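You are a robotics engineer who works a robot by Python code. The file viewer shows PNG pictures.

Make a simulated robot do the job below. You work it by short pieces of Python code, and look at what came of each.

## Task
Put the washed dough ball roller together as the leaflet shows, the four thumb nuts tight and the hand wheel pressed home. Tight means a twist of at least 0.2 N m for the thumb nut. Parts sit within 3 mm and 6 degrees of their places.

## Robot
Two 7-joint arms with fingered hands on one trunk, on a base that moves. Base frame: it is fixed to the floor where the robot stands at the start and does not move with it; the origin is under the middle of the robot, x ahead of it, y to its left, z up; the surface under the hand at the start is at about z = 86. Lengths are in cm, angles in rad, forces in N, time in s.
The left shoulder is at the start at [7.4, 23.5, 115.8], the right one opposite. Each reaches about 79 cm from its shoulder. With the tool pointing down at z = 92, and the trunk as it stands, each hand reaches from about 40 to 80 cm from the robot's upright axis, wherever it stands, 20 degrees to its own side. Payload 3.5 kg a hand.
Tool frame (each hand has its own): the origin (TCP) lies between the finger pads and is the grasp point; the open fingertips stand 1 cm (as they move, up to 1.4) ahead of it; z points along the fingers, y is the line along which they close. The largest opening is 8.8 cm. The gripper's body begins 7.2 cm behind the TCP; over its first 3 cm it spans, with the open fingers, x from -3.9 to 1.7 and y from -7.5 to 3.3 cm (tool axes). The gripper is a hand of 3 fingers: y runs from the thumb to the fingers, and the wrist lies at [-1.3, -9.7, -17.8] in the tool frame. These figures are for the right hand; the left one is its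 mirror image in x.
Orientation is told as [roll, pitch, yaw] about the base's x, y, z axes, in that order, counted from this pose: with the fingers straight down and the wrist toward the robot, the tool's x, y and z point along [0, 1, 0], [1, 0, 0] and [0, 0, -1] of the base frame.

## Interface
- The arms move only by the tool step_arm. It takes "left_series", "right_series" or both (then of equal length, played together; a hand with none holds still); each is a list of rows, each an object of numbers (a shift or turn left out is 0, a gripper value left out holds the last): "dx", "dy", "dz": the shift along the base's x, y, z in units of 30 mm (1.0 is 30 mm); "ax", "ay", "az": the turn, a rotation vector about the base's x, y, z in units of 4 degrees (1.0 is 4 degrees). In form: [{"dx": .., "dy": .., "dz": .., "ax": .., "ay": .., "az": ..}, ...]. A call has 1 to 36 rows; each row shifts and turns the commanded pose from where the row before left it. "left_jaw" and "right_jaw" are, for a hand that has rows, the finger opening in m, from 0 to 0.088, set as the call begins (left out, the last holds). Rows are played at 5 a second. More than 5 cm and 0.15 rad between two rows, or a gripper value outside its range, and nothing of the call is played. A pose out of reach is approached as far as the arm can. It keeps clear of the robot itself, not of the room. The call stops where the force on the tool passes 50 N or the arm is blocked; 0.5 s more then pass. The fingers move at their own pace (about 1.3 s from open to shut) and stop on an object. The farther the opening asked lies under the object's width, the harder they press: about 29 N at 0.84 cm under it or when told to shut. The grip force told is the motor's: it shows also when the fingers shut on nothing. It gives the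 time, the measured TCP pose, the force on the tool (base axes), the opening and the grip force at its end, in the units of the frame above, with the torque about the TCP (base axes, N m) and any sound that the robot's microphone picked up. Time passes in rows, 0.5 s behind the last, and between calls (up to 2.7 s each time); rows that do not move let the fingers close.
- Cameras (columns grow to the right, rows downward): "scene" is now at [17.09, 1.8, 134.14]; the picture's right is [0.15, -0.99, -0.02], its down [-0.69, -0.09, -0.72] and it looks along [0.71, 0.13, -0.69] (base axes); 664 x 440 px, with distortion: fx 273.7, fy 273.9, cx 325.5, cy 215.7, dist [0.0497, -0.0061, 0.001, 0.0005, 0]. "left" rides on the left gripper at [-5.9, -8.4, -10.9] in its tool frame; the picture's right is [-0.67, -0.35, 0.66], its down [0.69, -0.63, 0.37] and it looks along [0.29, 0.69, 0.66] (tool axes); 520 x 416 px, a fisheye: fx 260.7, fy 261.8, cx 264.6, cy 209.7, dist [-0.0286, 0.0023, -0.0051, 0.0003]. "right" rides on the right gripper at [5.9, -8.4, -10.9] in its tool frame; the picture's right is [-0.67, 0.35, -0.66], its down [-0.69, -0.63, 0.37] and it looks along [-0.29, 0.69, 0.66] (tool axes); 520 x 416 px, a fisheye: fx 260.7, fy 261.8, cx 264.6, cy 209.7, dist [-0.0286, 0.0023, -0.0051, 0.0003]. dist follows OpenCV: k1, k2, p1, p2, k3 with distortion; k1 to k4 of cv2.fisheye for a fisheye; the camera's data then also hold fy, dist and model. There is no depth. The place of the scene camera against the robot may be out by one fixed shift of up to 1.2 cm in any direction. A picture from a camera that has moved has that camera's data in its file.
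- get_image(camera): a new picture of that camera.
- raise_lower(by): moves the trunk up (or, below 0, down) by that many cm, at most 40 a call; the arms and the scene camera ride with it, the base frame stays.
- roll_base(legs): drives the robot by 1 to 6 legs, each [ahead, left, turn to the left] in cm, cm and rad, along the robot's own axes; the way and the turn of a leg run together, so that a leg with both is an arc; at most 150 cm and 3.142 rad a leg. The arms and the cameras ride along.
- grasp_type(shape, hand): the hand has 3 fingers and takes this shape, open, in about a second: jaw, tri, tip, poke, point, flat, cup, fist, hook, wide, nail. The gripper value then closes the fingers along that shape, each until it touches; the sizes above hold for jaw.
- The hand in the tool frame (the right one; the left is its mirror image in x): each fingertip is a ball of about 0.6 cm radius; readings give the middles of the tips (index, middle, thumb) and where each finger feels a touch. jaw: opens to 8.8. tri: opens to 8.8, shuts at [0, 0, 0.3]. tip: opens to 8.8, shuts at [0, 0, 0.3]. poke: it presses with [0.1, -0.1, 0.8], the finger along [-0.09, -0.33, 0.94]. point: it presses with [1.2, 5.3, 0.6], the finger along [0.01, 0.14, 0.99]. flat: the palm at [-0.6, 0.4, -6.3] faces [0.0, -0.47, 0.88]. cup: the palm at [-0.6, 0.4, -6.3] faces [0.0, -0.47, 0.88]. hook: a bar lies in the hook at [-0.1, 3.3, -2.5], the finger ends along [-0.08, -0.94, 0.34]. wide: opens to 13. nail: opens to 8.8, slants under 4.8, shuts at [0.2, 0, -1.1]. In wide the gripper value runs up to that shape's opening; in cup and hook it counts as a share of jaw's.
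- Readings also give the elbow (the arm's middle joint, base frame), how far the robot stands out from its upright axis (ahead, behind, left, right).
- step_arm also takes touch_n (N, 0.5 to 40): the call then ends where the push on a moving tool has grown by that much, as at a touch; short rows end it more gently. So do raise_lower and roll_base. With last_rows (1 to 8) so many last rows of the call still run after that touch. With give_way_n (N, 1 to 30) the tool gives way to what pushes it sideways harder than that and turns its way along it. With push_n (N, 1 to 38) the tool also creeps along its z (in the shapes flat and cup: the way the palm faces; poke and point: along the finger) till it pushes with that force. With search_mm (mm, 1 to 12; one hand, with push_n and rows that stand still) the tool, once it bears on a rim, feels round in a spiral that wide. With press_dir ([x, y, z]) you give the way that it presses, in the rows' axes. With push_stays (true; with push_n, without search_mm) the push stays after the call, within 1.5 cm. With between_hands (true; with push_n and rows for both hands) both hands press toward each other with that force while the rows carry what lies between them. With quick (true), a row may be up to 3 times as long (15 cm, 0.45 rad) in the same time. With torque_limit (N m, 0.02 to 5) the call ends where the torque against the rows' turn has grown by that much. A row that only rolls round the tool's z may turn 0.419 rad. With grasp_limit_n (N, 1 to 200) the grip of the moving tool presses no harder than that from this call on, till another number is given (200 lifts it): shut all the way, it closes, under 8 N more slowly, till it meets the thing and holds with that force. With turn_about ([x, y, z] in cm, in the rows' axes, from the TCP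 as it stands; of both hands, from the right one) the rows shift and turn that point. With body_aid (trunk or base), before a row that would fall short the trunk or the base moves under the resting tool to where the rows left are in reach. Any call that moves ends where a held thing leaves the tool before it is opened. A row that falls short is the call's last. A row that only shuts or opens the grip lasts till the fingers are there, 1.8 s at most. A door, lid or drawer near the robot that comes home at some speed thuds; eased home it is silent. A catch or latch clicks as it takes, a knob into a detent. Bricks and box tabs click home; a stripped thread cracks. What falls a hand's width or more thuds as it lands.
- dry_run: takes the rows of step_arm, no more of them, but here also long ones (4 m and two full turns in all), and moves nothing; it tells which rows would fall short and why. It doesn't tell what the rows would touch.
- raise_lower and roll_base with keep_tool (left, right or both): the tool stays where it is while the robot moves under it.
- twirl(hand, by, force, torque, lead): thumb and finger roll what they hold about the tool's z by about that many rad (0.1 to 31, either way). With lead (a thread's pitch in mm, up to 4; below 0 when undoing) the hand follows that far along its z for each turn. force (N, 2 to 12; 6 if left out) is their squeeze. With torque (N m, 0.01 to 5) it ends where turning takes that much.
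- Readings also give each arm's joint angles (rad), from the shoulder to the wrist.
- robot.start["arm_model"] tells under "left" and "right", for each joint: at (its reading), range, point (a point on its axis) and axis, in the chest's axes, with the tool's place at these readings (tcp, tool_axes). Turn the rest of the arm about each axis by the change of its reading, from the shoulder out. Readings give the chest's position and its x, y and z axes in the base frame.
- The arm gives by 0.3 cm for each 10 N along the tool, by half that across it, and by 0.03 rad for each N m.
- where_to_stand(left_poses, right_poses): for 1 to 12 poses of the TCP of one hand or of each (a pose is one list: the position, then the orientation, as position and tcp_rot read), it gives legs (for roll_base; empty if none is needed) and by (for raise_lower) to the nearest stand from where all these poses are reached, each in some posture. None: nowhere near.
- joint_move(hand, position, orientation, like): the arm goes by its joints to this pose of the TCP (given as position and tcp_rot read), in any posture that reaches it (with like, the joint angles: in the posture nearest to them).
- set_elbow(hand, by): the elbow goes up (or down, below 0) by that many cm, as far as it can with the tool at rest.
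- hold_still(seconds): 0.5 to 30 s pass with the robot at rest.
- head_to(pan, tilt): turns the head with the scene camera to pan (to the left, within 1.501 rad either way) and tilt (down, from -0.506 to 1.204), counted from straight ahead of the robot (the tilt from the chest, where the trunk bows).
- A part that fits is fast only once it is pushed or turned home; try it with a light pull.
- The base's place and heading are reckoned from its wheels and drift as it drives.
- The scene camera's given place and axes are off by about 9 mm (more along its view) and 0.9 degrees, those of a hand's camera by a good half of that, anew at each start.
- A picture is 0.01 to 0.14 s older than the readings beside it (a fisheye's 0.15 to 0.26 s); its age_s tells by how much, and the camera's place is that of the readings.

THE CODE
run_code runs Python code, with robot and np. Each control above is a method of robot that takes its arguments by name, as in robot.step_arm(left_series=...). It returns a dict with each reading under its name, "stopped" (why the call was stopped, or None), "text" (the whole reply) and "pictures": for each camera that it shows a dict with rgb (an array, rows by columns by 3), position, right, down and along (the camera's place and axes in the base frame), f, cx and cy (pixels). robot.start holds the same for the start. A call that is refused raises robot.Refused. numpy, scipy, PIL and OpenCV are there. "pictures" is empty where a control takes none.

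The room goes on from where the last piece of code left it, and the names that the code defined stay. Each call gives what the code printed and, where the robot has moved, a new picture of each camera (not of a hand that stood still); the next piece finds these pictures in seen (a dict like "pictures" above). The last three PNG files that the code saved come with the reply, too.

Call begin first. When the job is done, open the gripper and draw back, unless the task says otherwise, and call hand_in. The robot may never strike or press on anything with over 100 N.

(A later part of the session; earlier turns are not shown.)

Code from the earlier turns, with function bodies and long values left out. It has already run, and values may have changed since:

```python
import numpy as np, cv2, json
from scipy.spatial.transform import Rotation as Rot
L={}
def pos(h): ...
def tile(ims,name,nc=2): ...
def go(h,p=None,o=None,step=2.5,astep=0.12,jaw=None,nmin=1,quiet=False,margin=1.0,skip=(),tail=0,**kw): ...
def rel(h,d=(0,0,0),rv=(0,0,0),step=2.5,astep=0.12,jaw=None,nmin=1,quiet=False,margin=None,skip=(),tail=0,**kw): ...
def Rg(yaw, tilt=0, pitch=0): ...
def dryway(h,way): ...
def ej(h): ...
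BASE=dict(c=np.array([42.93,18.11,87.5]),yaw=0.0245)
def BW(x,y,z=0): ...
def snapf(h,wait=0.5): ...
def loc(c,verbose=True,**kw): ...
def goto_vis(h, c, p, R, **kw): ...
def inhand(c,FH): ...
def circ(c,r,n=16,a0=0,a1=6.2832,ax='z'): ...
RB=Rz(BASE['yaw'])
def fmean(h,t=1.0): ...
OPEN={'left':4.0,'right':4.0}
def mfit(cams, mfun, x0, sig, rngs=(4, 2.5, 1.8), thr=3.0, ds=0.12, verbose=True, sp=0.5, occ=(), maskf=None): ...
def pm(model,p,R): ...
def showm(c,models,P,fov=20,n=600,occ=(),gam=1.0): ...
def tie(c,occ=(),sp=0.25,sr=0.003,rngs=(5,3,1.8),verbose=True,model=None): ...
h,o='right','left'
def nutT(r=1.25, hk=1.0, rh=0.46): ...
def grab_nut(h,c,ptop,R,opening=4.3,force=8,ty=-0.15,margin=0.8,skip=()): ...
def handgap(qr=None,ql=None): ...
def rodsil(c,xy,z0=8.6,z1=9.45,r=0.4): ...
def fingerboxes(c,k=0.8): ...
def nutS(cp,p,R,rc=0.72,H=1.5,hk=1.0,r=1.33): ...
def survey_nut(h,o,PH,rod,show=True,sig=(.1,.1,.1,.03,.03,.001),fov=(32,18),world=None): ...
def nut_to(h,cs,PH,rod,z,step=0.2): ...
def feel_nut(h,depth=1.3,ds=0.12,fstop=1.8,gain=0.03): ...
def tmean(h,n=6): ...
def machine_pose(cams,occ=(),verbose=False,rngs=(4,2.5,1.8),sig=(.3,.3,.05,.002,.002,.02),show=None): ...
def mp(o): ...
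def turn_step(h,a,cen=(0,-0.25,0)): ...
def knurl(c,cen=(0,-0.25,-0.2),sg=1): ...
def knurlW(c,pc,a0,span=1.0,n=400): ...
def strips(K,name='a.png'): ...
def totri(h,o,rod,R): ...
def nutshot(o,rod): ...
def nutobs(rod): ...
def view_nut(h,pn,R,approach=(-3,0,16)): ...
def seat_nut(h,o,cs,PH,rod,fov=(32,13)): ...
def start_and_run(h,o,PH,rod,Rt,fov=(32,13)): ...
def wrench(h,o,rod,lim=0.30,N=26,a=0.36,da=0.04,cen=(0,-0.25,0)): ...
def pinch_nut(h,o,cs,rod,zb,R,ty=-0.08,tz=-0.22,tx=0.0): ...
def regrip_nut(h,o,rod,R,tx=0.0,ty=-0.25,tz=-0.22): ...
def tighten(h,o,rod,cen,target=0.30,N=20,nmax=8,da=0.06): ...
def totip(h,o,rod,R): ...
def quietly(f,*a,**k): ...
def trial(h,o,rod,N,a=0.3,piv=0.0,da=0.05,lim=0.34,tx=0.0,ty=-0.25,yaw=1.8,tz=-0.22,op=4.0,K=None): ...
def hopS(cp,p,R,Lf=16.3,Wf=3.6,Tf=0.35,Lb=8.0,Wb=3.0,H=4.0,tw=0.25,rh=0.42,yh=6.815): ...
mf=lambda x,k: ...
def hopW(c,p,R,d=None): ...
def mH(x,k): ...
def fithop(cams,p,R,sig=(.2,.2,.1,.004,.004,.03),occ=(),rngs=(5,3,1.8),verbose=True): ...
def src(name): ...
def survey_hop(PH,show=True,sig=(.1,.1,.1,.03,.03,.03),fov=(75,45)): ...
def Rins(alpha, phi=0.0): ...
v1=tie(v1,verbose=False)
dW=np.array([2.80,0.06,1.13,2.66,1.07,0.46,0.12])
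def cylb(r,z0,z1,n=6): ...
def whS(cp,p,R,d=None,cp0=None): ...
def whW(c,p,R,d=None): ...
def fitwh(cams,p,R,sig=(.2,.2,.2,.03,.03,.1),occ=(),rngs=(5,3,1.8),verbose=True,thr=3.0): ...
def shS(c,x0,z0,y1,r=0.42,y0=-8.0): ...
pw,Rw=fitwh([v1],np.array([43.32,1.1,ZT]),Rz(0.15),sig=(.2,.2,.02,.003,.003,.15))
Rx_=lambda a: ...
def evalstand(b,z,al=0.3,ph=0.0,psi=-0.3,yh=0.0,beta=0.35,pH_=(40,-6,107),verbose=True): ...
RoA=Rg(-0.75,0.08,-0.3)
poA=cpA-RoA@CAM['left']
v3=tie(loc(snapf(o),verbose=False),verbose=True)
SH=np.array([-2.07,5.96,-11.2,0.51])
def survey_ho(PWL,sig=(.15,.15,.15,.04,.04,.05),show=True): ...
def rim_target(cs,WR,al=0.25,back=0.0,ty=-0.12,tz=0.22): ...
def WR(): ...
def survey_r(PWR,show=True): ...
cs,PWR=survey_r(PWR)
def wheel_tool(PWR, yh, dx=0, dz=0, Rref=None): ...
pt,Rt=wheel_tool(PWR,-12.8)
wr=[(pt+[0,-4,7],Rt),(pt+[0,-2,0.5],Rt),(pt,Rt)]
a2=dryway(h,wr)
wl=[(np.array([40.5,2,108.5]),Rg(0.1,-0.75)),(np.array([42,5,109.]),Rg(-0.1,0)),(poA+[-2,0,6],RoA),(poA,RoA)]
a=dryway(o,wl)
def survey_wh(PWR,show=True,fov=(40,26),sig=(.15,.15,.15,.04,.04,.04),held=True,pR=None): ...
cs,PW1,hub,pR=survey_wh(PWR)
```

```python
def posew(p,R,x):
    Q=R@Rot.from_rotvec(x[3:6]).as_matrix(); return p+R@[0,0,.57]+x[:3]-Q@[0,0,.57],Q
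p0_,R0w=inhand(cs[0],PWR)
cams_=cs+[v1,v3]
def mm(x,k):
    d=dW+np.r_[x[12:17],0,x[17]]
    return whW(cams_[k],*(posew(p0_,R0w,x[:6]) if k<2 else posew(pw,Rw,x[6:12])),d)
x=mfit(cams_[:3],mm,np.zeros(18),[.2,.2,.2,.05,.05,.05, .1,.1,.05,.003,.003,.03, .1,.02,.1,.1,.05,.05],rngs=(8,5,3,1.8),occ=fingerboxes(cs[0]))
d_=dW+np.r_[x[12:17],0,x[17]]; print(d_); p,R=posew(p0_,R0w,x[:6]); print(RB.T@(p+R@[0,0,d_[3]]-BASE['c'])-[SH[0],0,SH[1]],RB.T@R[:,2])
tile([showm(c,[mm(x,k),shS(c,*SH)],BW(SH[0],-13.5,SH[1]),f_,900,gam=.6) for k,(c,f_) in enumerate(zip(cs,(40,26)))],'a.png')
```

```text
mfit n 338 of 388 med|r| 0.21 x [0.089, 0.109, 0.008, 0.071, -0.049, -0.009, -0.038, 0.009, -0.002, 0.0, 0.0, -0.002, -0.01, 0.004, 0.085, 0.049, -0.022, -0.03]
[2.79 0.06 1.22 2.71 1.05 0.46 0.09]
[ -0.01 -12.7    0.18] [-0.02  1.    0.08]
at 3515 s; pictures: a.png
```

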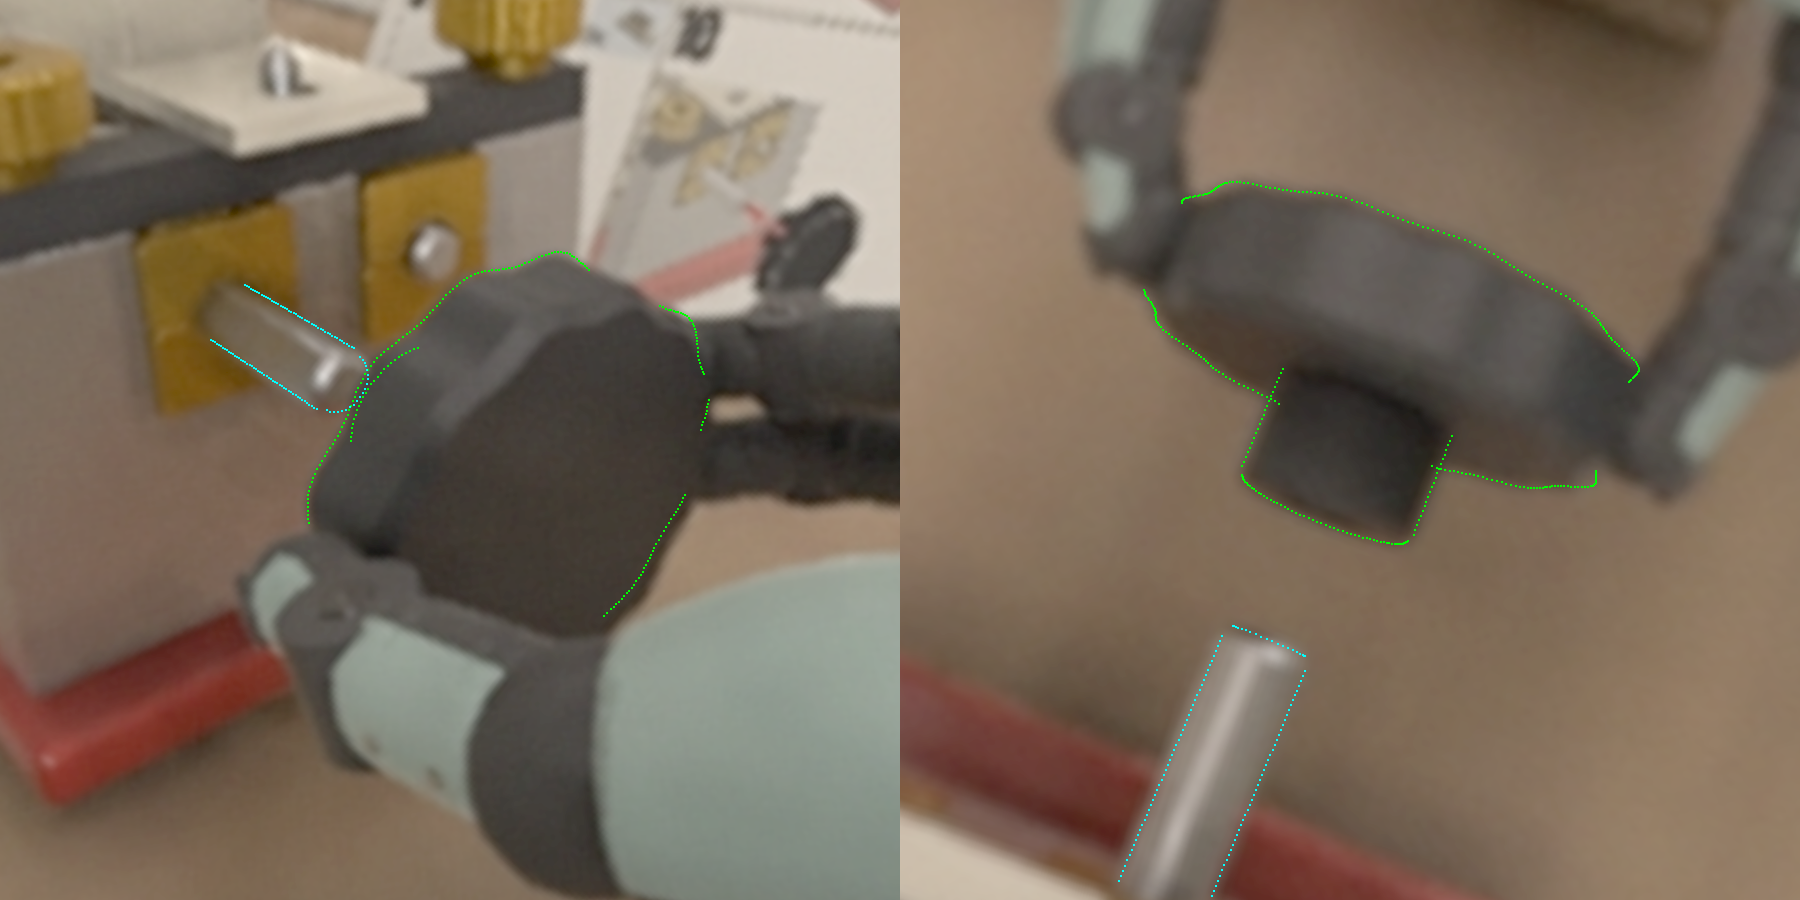

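```python
dW=np.array([2.79,0.06,1.22,2.70,1.05,0.46,0.1])
def whF(p,R):
    u=np.linspace(0,2*np.pi,97); rr=dW[0]-.05+dW[1]*np.cos(12*u)
    return pm(([np.c_[rr*np.cos(u),rr*np.sin(u),0*u+z] for z in (0.04,dW[2]-.04)]+[circ((0,0,z),dW[4],24) for z in (dW[2],dW[3])],[]),p,R)
outs=[]
for k in (0,1):
    p,R=fitwh([cs[k]],p0_,R0w,sig=(.15,.15,.15,.05,.05,.04),occ=fingerboxes(cs[0]) if k else (),rngs=(8,5,3,1.8))
    print(k,RB.T@(p+R@[0,0,dW[3]]-BASE['c'])-[SH[0],0,SH[1]],RB.T@R[:,2],RB.T@(p+R@[0,0,.6]-BASE['c'])-[SH[0],0,SH[1]])
    outs+=[showm(c,[whF(p,R)],BW(SH[0],-14.3,SH[1]),f_,800,gam=.55) for c,f_ in zip(cs,(34,21))]
tile(outs,'a.png')
```

```text
mfit n 65 of 77 med|r| 0.15 x [0.045, -0.024, 0.005, 0.011, -0.021, 0.004]
0 [ -0.04 -12.84   0.03] [-0.01  1.    0.01] [ -0.01 -14.94   0.01]
mfit n 154 of 160 med|r| 0.18 x [0.094, 0.103, -0.014, 0.074, -0.051, 0.0]
1 [ -0.01 -12.72   0.16] [-0.02  1.    0.08] [  0.04 -14.81  -0.  ]
at 3515 s; pictures: a.png
```

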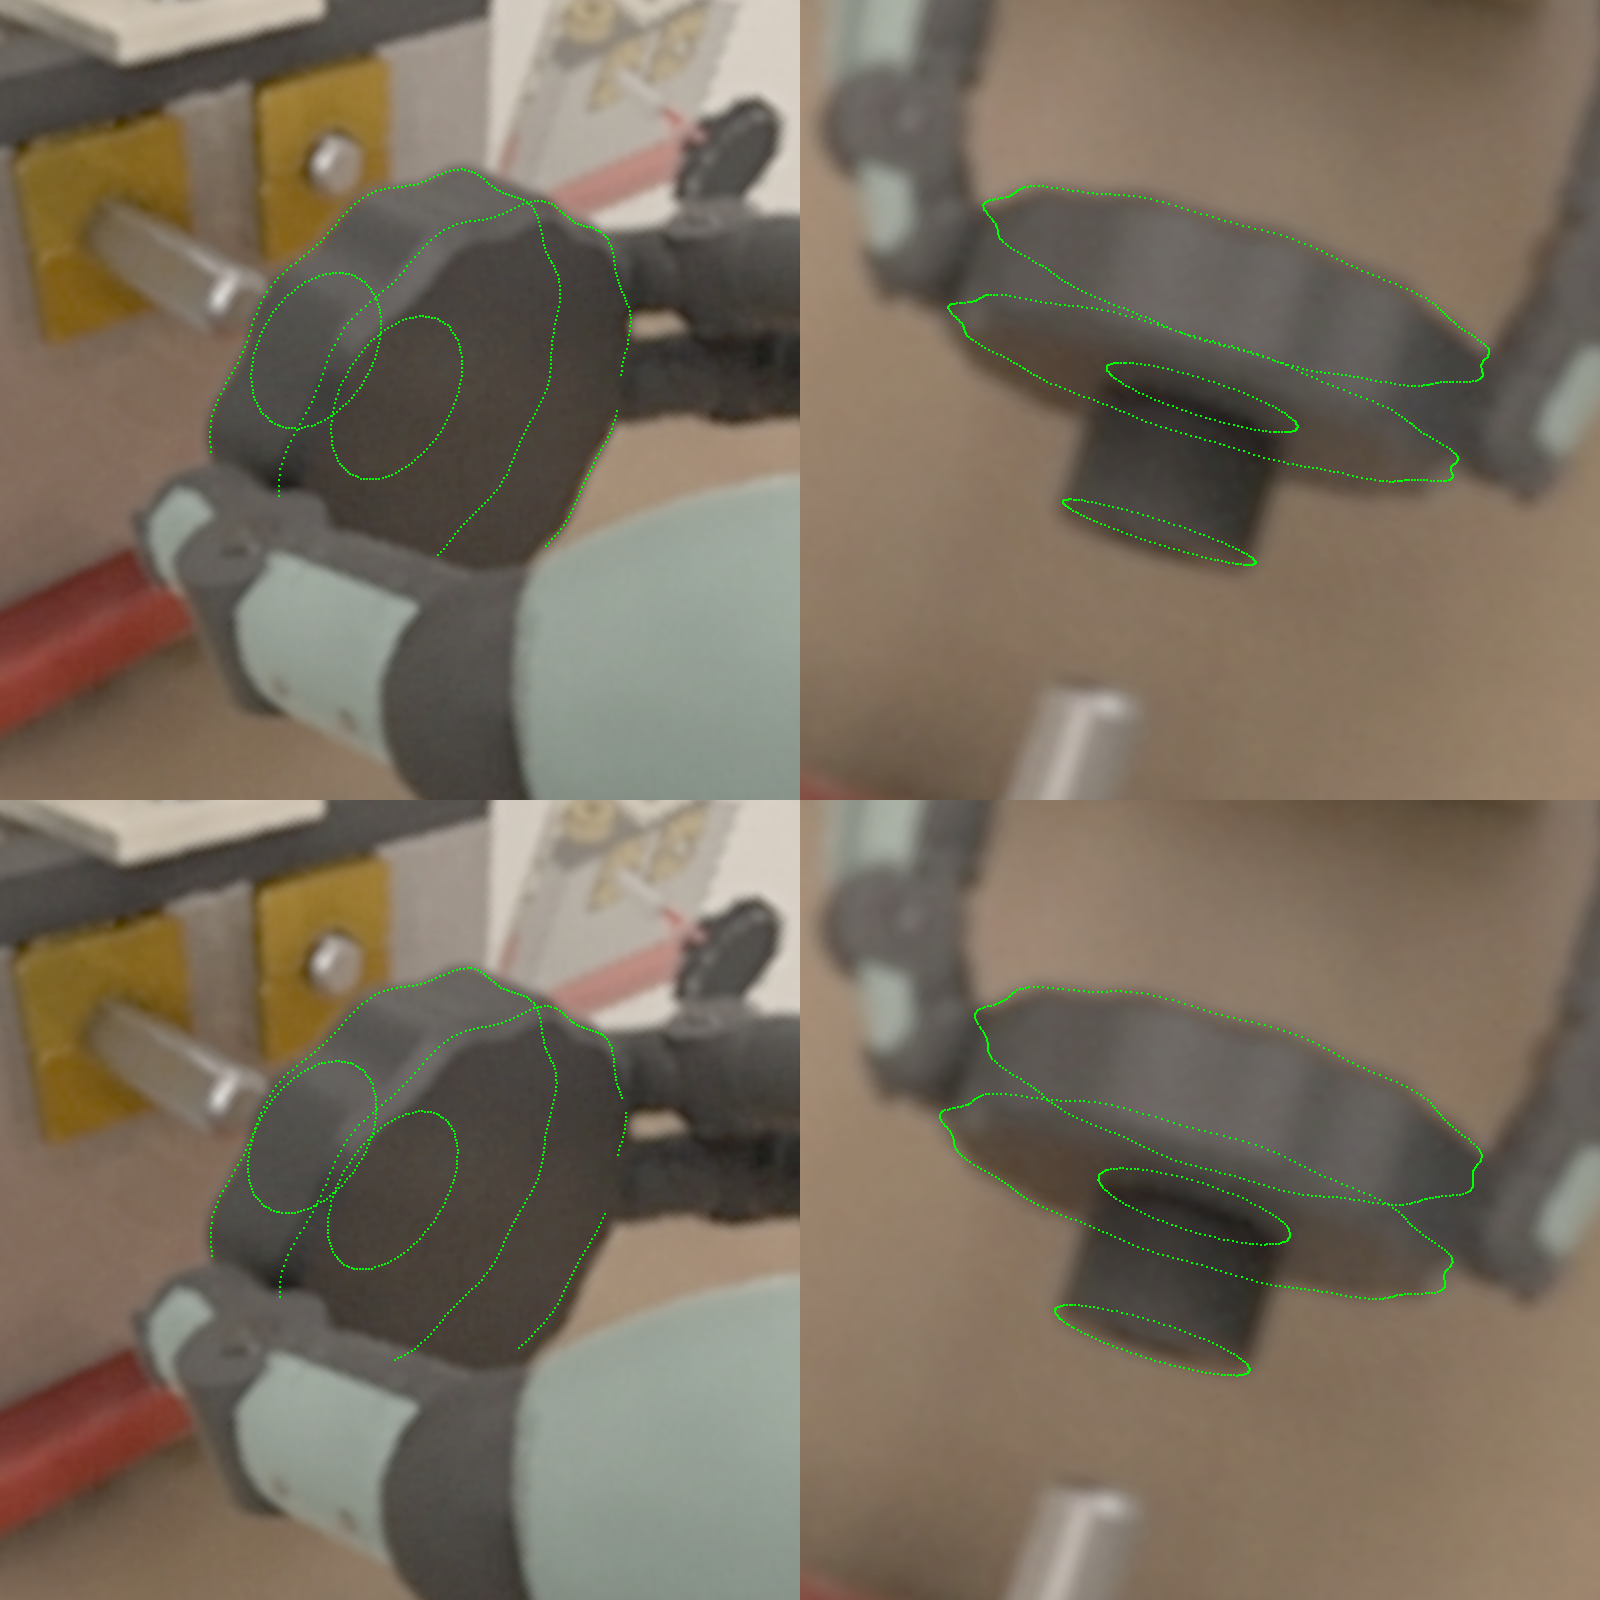

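```python
def whS(cp,p,R,d=None):
    Rm,A,T,H,rh,rb,e=dW if d is None else d
    o_=R.T@(np.array(cp)-p); az=np.arctan2(o_[1],o_[0]); D=np.hypot(o_[0],o_[1]); sg=[]
    def sil(r,z,e,a0,a1,n,s,A=0):
        # outline of a rounded edge (radius e) whose centre circle is r,z; s: side of the face
        u=np.linspace(a0,a1,n+1); rr=r+A*np.cos(12*u); C=np.c_[rr*np.cos(u),rr*np.sin(u),np.full(n+1,z)]
        v=C-o_; vr=v[:,0]*np.cos(u)+v[:,1]*np.sin(u); ph=np.arctan2(np.abs(vr),np.abs(v[:,2])+1e-6)
        return C+e*np.c_[np.cos(ph)*np.cos(u),np.cos(ph)*np.sin(u),s*np.sin(ph)]
    t=np.arccos(min(Rm/max(D,Rm+.01),1))
    for z,zf,s in ((e,0,-1),(T-e,T,1)):
        near=(o_[2]-zf)*s>0
        sg.append(sil(Rm-e,z,e,az+t,az+2*np.pi-t,48,s,A) if near else sil(Rm-e,z,e,az-t,az+t,48,s,A))
    t=np.arccos(min(rh/max(D,rh+.01),1))
    for s in(-1,1): sg.append(np.array([[rh*np.cos(az+s*t),rh*np.sin(az+s*t),z] for z in (T+.1,H-.15)]))
    sg.append(sil(rh-.12,H-.12,.12,az+t,az+2*np.pi-t,12,1) if o_[2]>H else sil(rh-.12,H-.12,.12,az-t,az+t,12,1))
    if o_[2]>H+0.6*D: sg.append(circ((0,0,H-0.15),rb,12))
    return sg,cylb(Rm-.25,.15,T-.15)+cylb(rh-.1,T-e,H-.2,4)
dW=np.array([2.80,0.06,1.36,2.82,1.05,0.46,0.2])
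p0_=p0_-R0w[:,2]*0.03
x=mfit(cams_[:3],mm,np.zeros(18),[.2,.2,.2,.05,.05,.05, .1,.1,.1,.003,.003,.03, .1,.02,.3,.3,.05,.15],rngs=(8,5,3,1.8),occ=fingerboxes(cs[0]))
d_=dW+np.r_[x[12:17],0,x[17]]; print(d_); p,R=posew(p0_,R0w,x[:6]); print(RB.T@(p+R@[0,0,d_[3]]-BASE['c'])-[SH[0],0,SH[1]],RB.T@R[:,2])
tile([showm(c,[mm(x,k),shS(c,*SH)],BW(SH[0],-13.5,SH[1]),f_,800,gam=.6) for k,(c,f_) in enumerate(zip(cs,(40,26)))]+[showm(v1,[mm(x,2)],pw+[0,0,1],25,800,gam=.6)],'a.png')
```

```text
mfit n 348 of 385 med|r| 0.18 x [0.118, -0.016, -0.031, 0.025, -0.033, 0.004, -0.089, 0.011, -0.049, 0.0, 0.0, -0.001, -0.007, 0.006, 0.104, 0.042, -0.005, 0.079]
[2.79 0.07 1.46 2.86 1.04 0.46 0.28]
[  0.01 -12.7    0.04] [-0.02  1.    0.03]
at 3515 s; pictures: a.png
```

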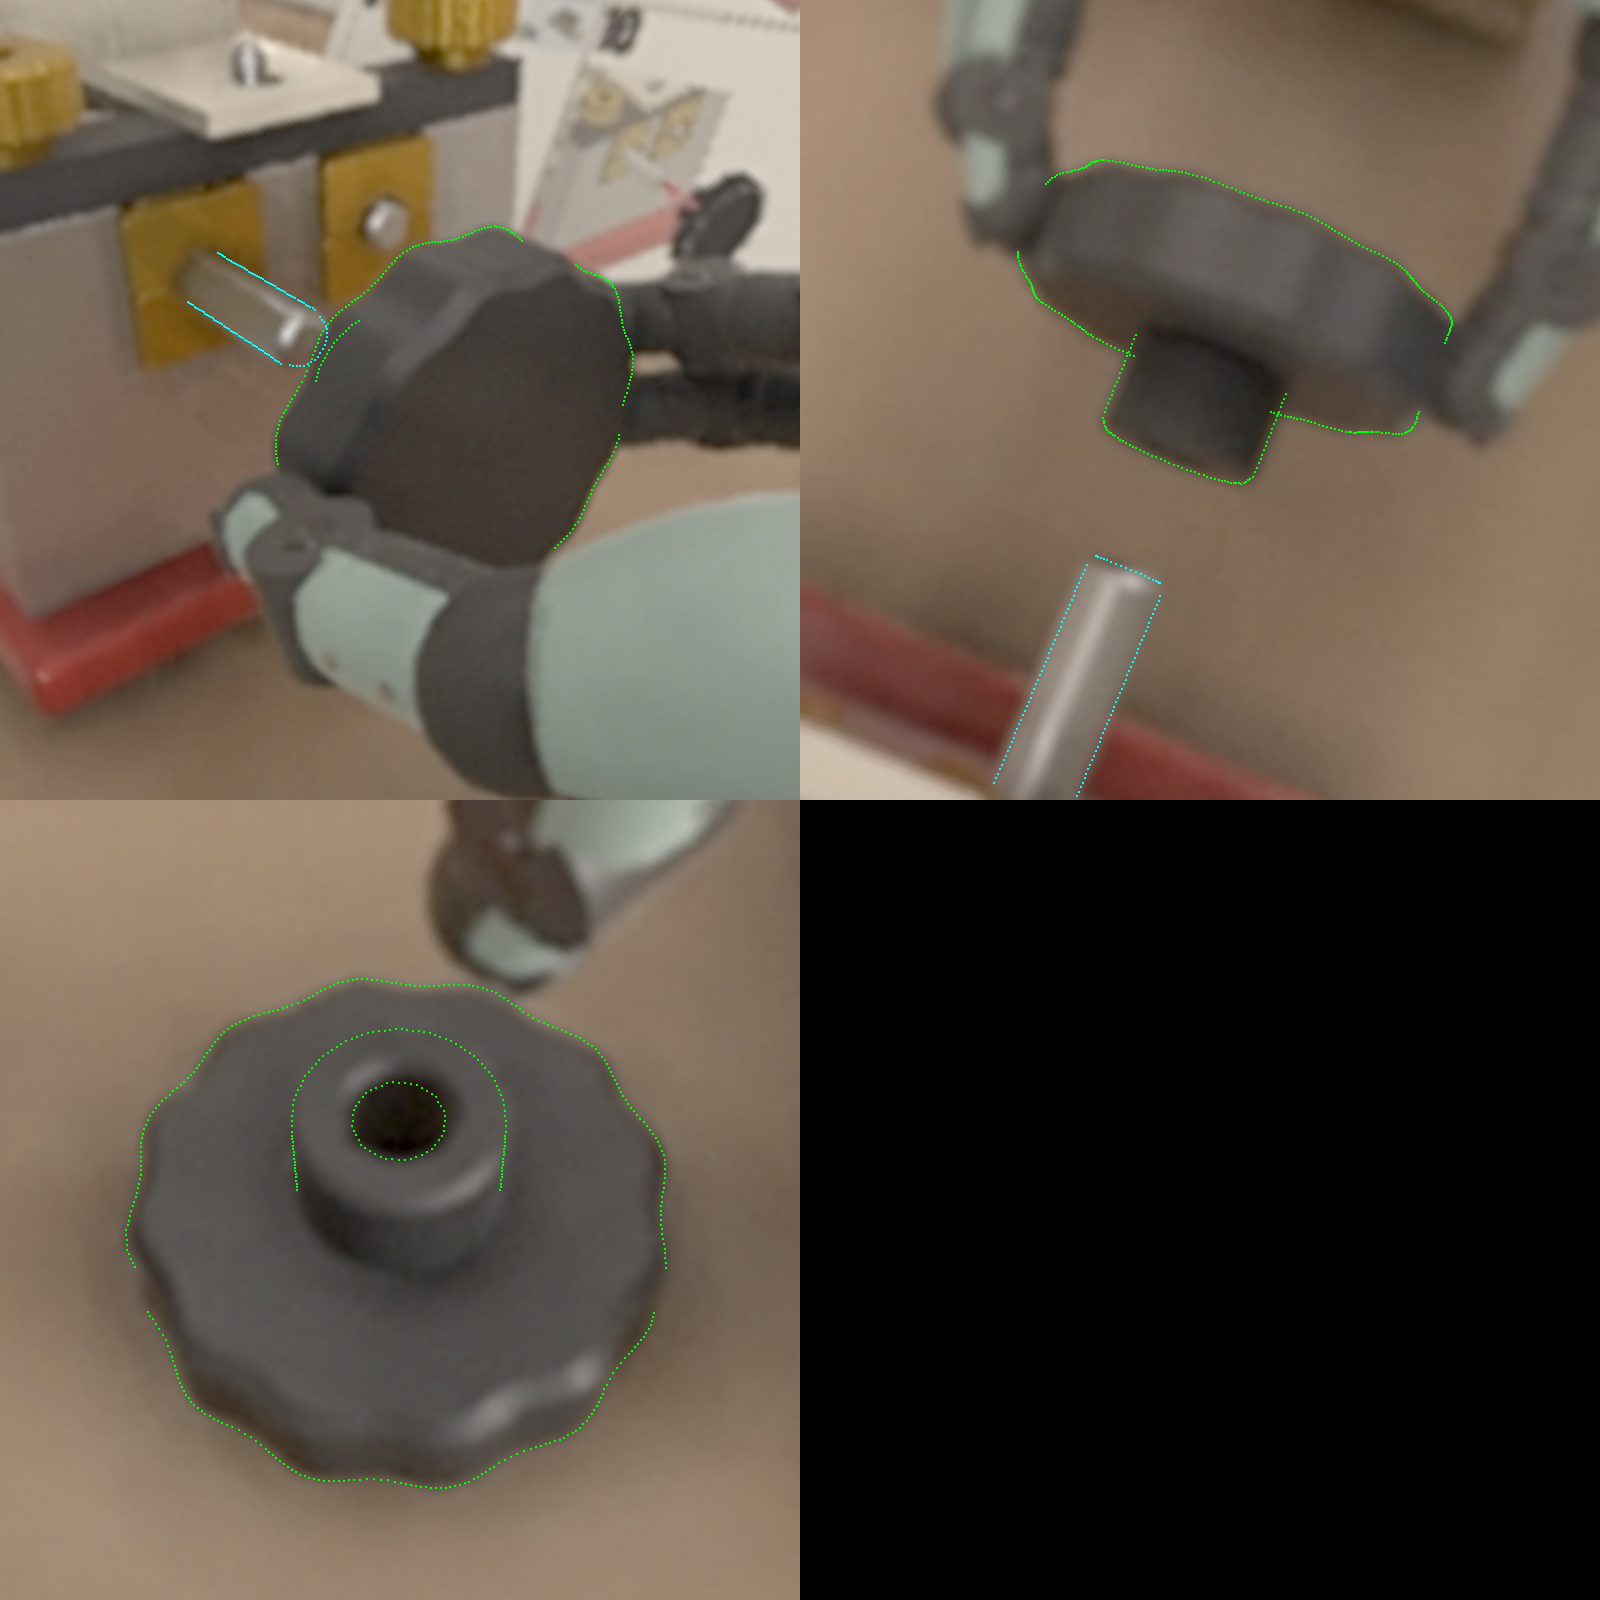

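```python
dW=d_; PWR=(cs[0]['R'].T@(p-cs[0]['tcp']),cs[0]['R'].T@R)
def wheel_tool(PWR,yh,dx=0,dz=0,Rref=None):
    Rt=Rref; a=Rt@PWR[1][:,2]; v=np.cross(a,RB[:,1]); Rt=Rot.from_rotvec(v).as_matrix()@Rt
    return BW(SH[0]+dx,yh,SH[1]+dz)-Rt@(PWR[0]+PWR[1]@[0,0,dW[3]]),Rt
def survey_wh(PWR,show=True,fov=(40,26),sig=(.1,.1,.1,.03,.03,.03),pR=None):
    cs=[loc(snapf(h),verbose=False),loc(snapf(o,0),verbose=False)]
    p,R=inhand(cs[0],PWR) if pR is None else pR; oc=whW(cs[0],p,R)[1]
    cs=[tie(cs[0],oc+fingerboxes(cs[1]),verbose=False),tie(cs[1],oc+fingerboxes(cs[0]),verbose=False)]
    if pR is None: p,R=inhand(cs[0],PWR)
    p,R=fitwh(cs,p,R,sig=sig,occ=fingerboxes(cs[0]),rngs=(6,4,2.5,1.8))
    PW=(cs[0]['R'].T@(p-cs[0]['tcp']),cs[0]['R'].T@R)
    hub=RB.T@(p+R@[0,0,dW[3]]-BASE['c'])
    print('  hub face y %.2f  off x %.2f z %.2f'%(hub[1],hub[0]-SH[0],hub[2]-SH[1]),'axis',np.round(RB.T@R[:,2],3).tolist(),'in hand',PW[0]+PW[1]@[0,0,dW[2]/2],np.round(PW[1][:,2],3).tolist(),'F',L.get(h+'_mean force'))
    if show: tile([showm(c,[whW(c,p,R),shS(c,*SH)],BW(SH[0],hub[1]-.5,SH[1]),f,900,gam=.6) for c,f in zip(cs,fov)],'a.png')
    return cs,PW,hub,(p,R)
goto_vis(h,cs[0],*wheel_tool(PWR,-11.48,Rref=cs[0]['R']),step=0.2,touch_n=3)
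cs,PWR,hub,pR=survey_wh(PWR)
```

```text
right p [41.31  4.22 93.7 ] rpy [1.298, -0.003, 0.007] F [-1.0, -0.1, -0.1] T [-0.03, -0.02, 0.0] w 4.85 gf 12.3 cl (2.5, 'post1', 22)
mfit n 214 of 232 med|r| 0.16 x [0.012, -0.021, -0.042, -0.008, -0.008, -0.011]
  hub face y -11.55  off x 0.05 z -0.15 axis [-0.013, 1.0, -0.004] in hand [-0.21 -0.05  0.48] [0.266, -0.032, 0.963] F [0.2, 0.2, 0.12]
at 3517 s; pictures: scene, right, a.png
```

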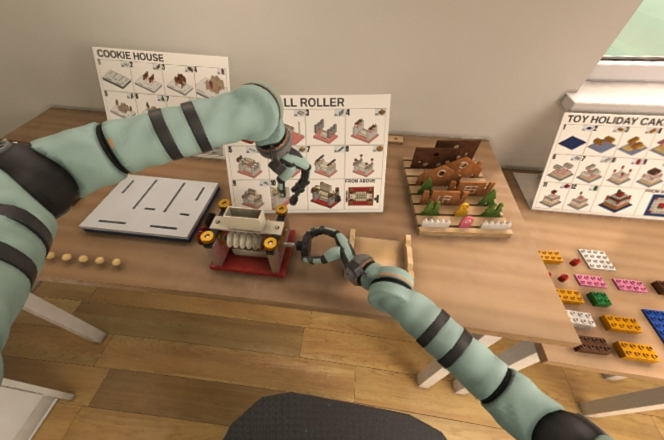

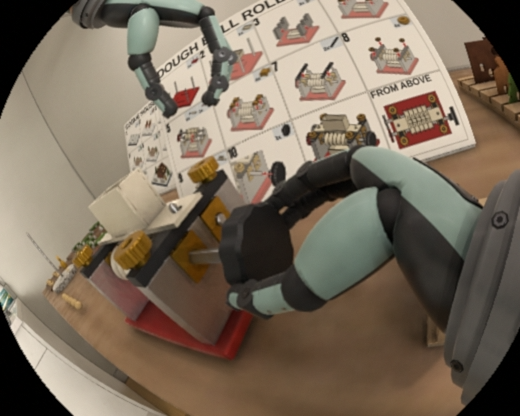

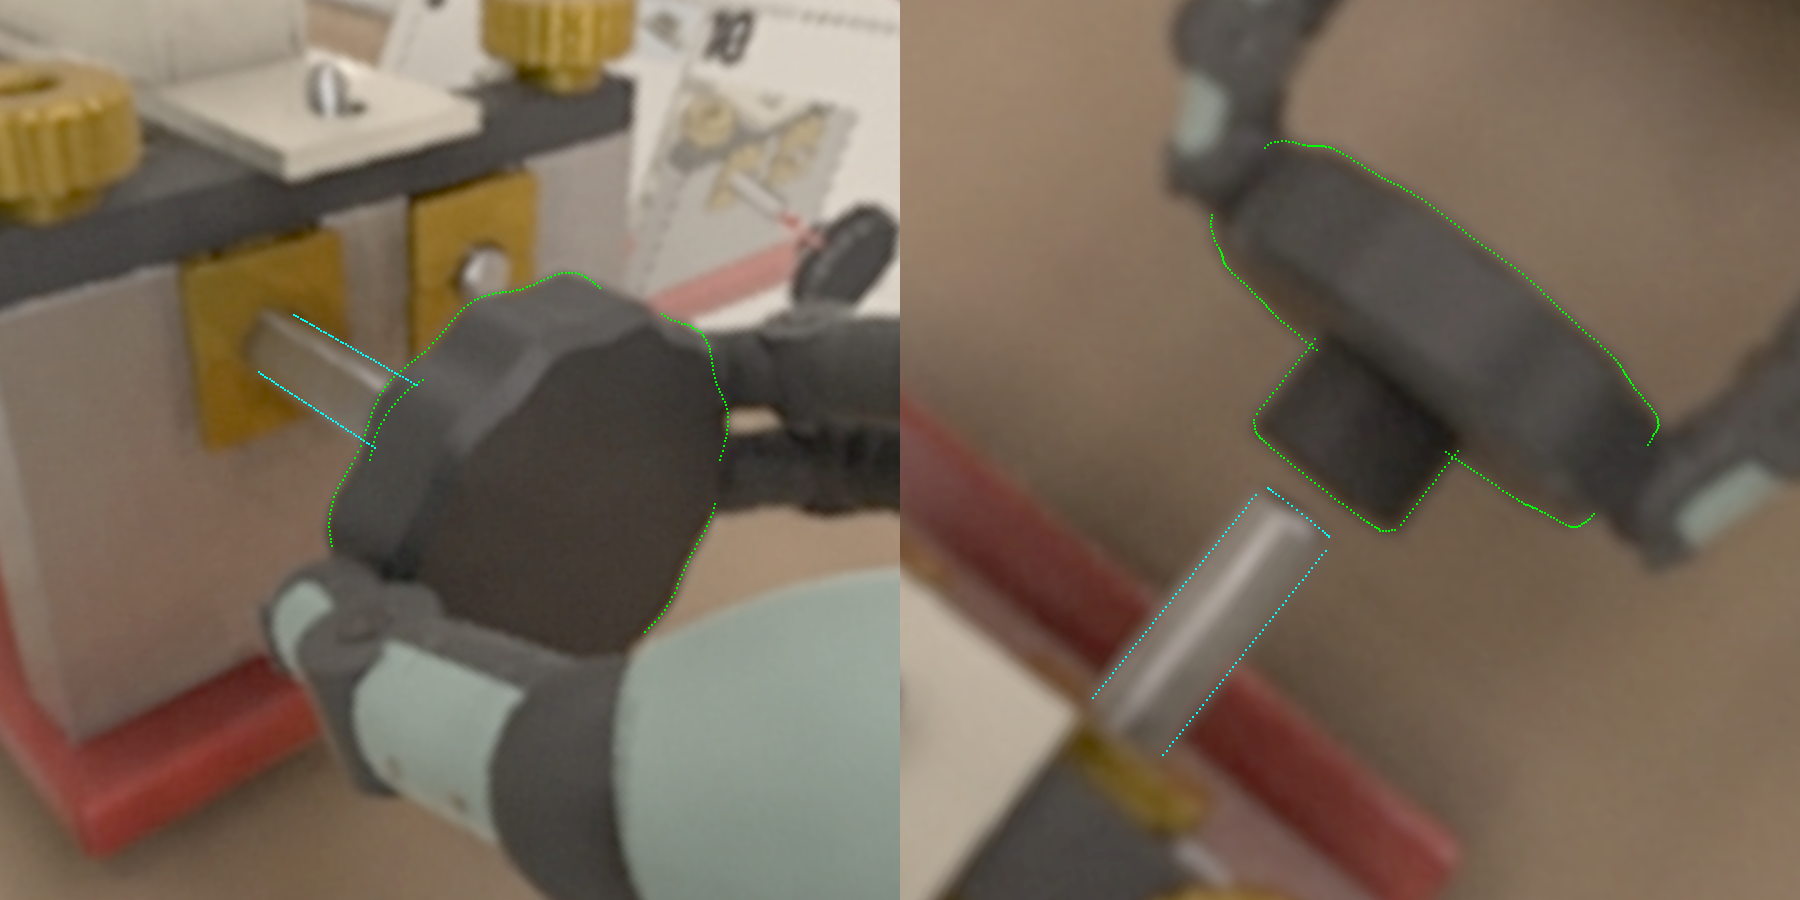

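```python
def sounds(r): return [l for l in r['text'].split('\n') if 'sound' in l.lower() or 'click' in l.lower() or 'heard' in l.lower() or 'micro' in l.lower()]
def feel_y(depth,ds=0.15,fmax=4,gain=0.03,F0=None):
    d=0; ay=RB[:,1]
    while d<depth-1e-6:
        r=rel(h,ay*ds,step=0.075,quiet=True); d+=ds; s=sounds(r)
        f=RB.T@(fmean(h,1.2)-F0); print('  d %.2f'%d,'dF',f,'p',RB.T@(pos(h)-BASE['c']),s)
        if -f[1]>fmax: return False
        lat=f*[1,0,1]
        if np.linalg.norm(lat)>0.9: rel(h,RB@np.clip(lat*gain,-.08,.08),quiet=True)
    return True
rel(h,RB@[-0.04,0.1,0.13],step=0.1,quiet=True)
F0w=fmean(h,3); print(F0w)
ok=feel_y(0.9,F0=F0w); print(ok)
cs,PWR,hub,pR=survey_wh(PWR)
```

```text
[-0.08 -0.17  0.12]
  d 0.15 dF [-0.01  0.32  0.06] p [ -2.   -13.78   6.41] []
  d 0.30 dF [-0.06  0.17  0.03] p [ -1.85 -13.69   6.36] []
  d 0.45 dF [ 0.16 -0.    0.1 ] p [ -2.06 -13.54   6.27] []
  d 0.60 dF [ 0.08  0.32 -0.2 ] p [ -2.01 -13.29   6.41] []
  d 0.75 dF [ 0.23  0.3  -0.07] p [ -2.05 -13.24   6.25] []
  d 0.90 dF [ 0.36  0.2  -0.2 ] p [ -1.98 -13.09   6.34] []
True
mfit n 214 of 228 med|r| 0.14 x [-0.002, 0.001, 0.012, -0.025, 0.009, -0.0]
  hub face y -10.55  off x -0.02 z -0.02 axis [-0.012, 0.999, -0.031] in hand [-0.2  -0.05  0.48] [0.241, -0.031, 0.97] F [-0.46, 0.26, 0.32]
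at 3533 s; pictures: scene, right, a.png
```

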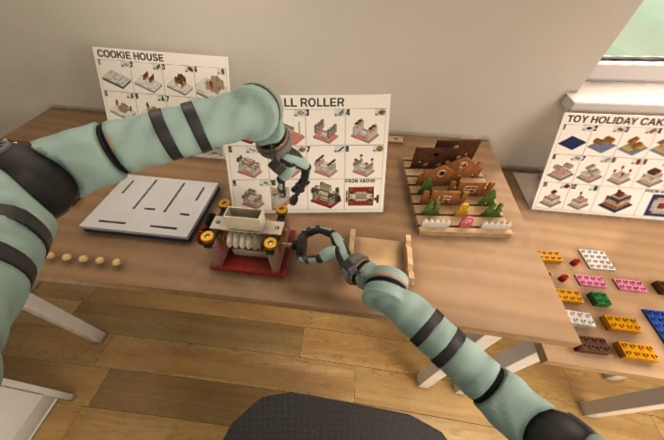

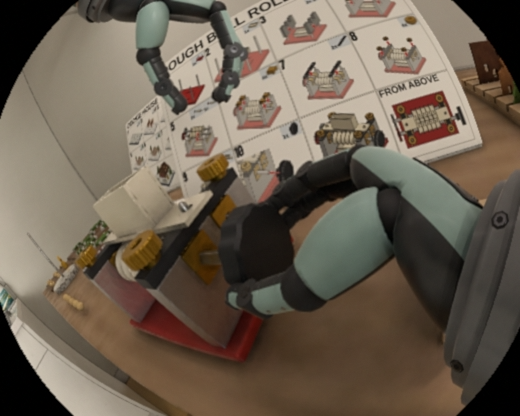

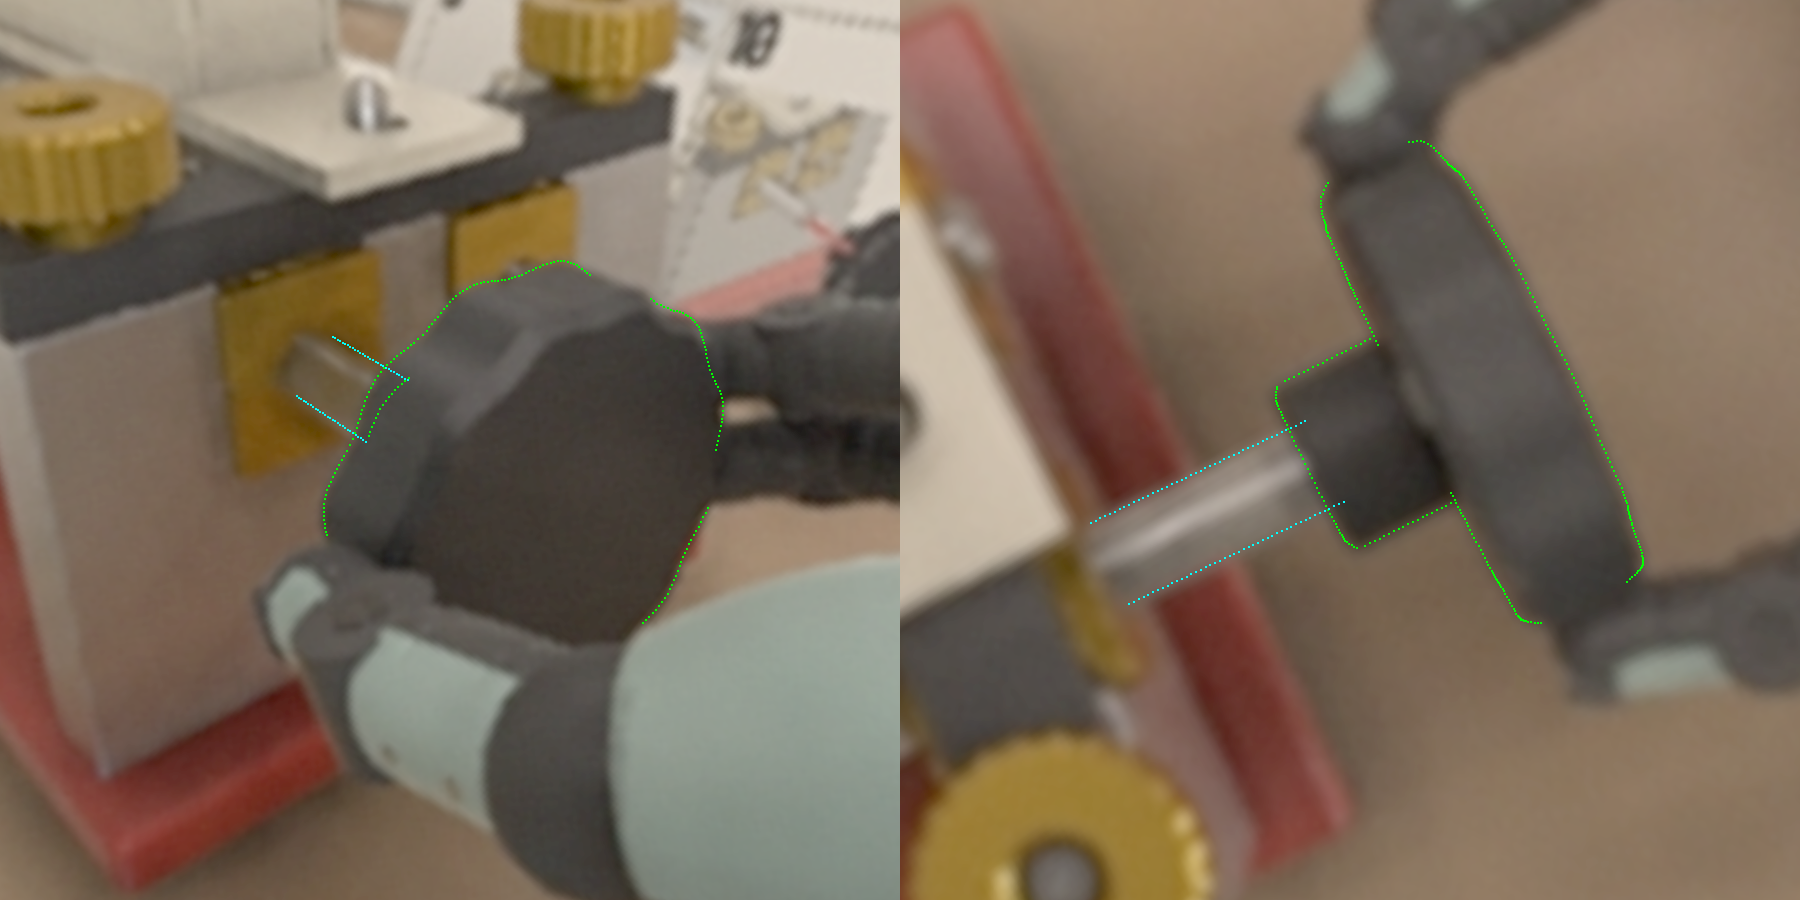

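```python
ok=feel_y(1.5,F0=F0w,fmax=5); print(ok)
cs,PWR,hub,pR=survey_wh(PWR)
```

```text
d 0.15 dF [-0.08  0.09 -0.21] p [ -1.95 -13.1    6.27] []
  d 0.30 dF [ 0.59 -0.06 -0.35] p [ -2.06 -12.84   6.23] []
  d 0.45 dF [-0.02 -0.06  0.02] p [ -2.03 -12.65   6.31] []
  d 0.60 dF [ 0.11  0.08 -0.16] p [ -1.98 -12.38   6.2 ] []
  d 0.75 dF [ 0.53  0.23 -0.11] p [ -2.21 -12.25   6.34] []
  d 0.90 dF [ 0.17 -0.43 -0.15] p [ -2.15 -12.14   6.27] []
  d 1.05 dF [ 0.22 -1.68 -0.01] p [ -2.25 -12.22   6.35] []
  >> heard: snap
  d 1.20 dF [ 1.12 -4.96 -0.22] p [ -2.28 -12.27   6.38] ['heard: snap']
  d 1.35 dF [ 0.43 -5.89 -0.11] p [ -2.23 -12.24   6.32] []
False
mfit n 205 of 219 med|r| 0.28 x [-0.009, -0.066, -0.031, 0.009, 0.009, -0.0]
  hub face y -9.72  off x -0.05 z -0.08 axis [0.002, 1.0, -0.025] in hand [-0.25 -0.06  0.43] [0.246, -0.02, 0.969] F [1.2, -5.57, 0.46]
at 3550 s; pictures: scene, right, a.png
```

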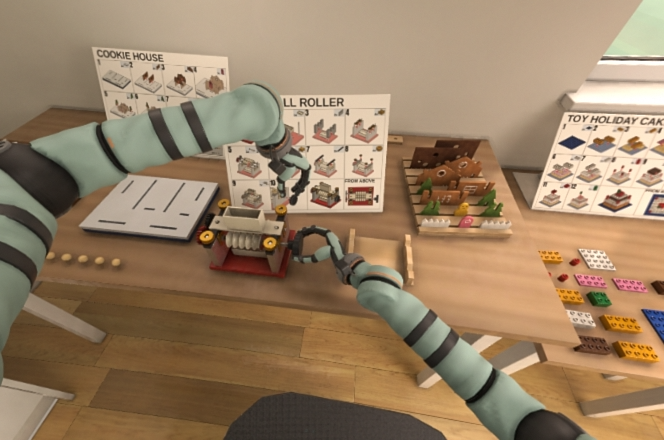

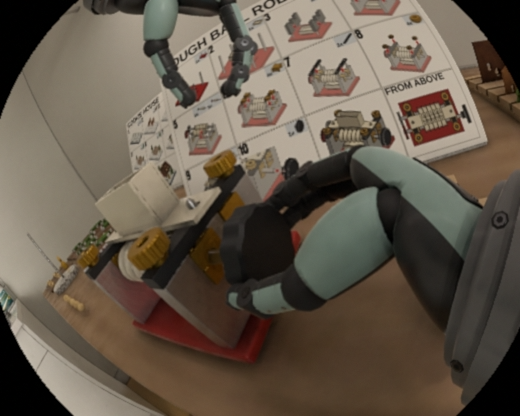

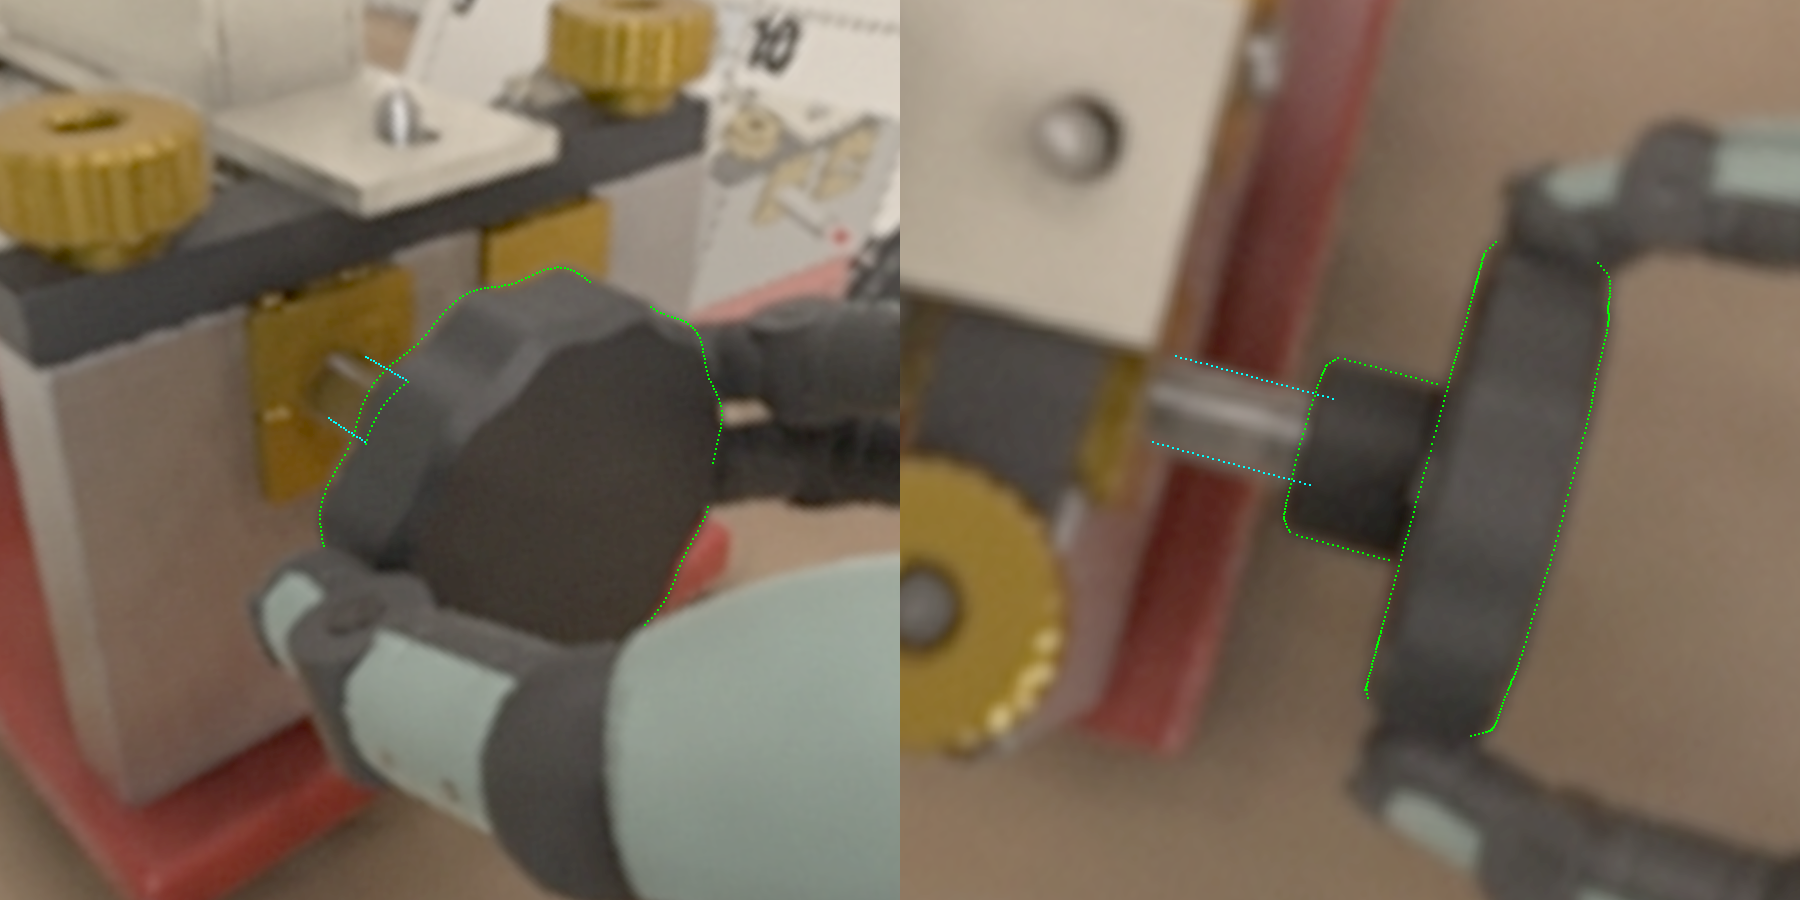

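```python
ok=feel_y(0.6,ds=0.1,F0=F0w,fmax=9.5); print(ok)
cs,PWR,hub,pR=survey_wh(PWR,show=False)
ay=RB[:,1]
for k in range(10):
    r=rel(h,-ay*0.12,step=0.06,quiet=True); f=RB.T@(fmean(h,1.2)-F0w); print('  back',k,f,sounds(r))
    if f[1]>2.5: break
cs,PWR,hub,pR=survey_wh(PWR)
```

```text
d 0.10 dF [ 0.27 -6.5   0.06] p [ -2.2  -12.22   6.29] []
  d 0.20 dF [ 0.04 -7.74 -0.36] p [ -2.21 -12.2    6.32] []
  d 0.30 dF [ 0.26 -8.95 -0.11] p [ -2.19 -12.17   6.33] []
  d 0.40 dF [  0.4  -10.6    0.16] p [ -2.01 -11.99   6.33] []
False
mfit n 216 of 235 med|r| 0.15 x [0.019, -0.067, -0.004, 0.015, -0.009, 0.007]
  hub face y -9.71  off x 0.01 z -0.02 axis [-0.0, 1.0, -0.008] in hand [-0.27 -0.04  0.36] [0.263, -0.023, 0.965] F [1.26, -11.02, -0.53]
  back 0 [ 0.15 -9.54 -0.18] []
  back 1 [ 0.28 -8.12 -0.1 ] []
  back 2 [ 0.66 -6.46 -0.09] []
  back 3 [ 0.35 -4.83 -0.29] []
  back 4 [ 0.52 -3.16 -0.32] []
  back 5 [ 0.59 -1.22 -0.02] []
  back 6 [0.41 0.45 0.01] []
  back 7 [ 1.48  0.92 -0.19] []
  back 8 [ 0.69  1.08 -0.06] []
  back 9 [ 0.61  1.56 -0.08] []
mfit n 214 of 231 med|r| 0.16 x [-0.024, 0.116, 0.06, 0.002, 0.001, 0.001]
  hub face y -10.07  off x -0.13 z -0.01 axis [0.0, 1.0, -0.006] in hand [-0.18 -0.07  0.46] [0.265, -0.021, 0.964] F [0.34, 1.35, 0.24]
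at 3576 s; pictures: scene, right, a.png
```

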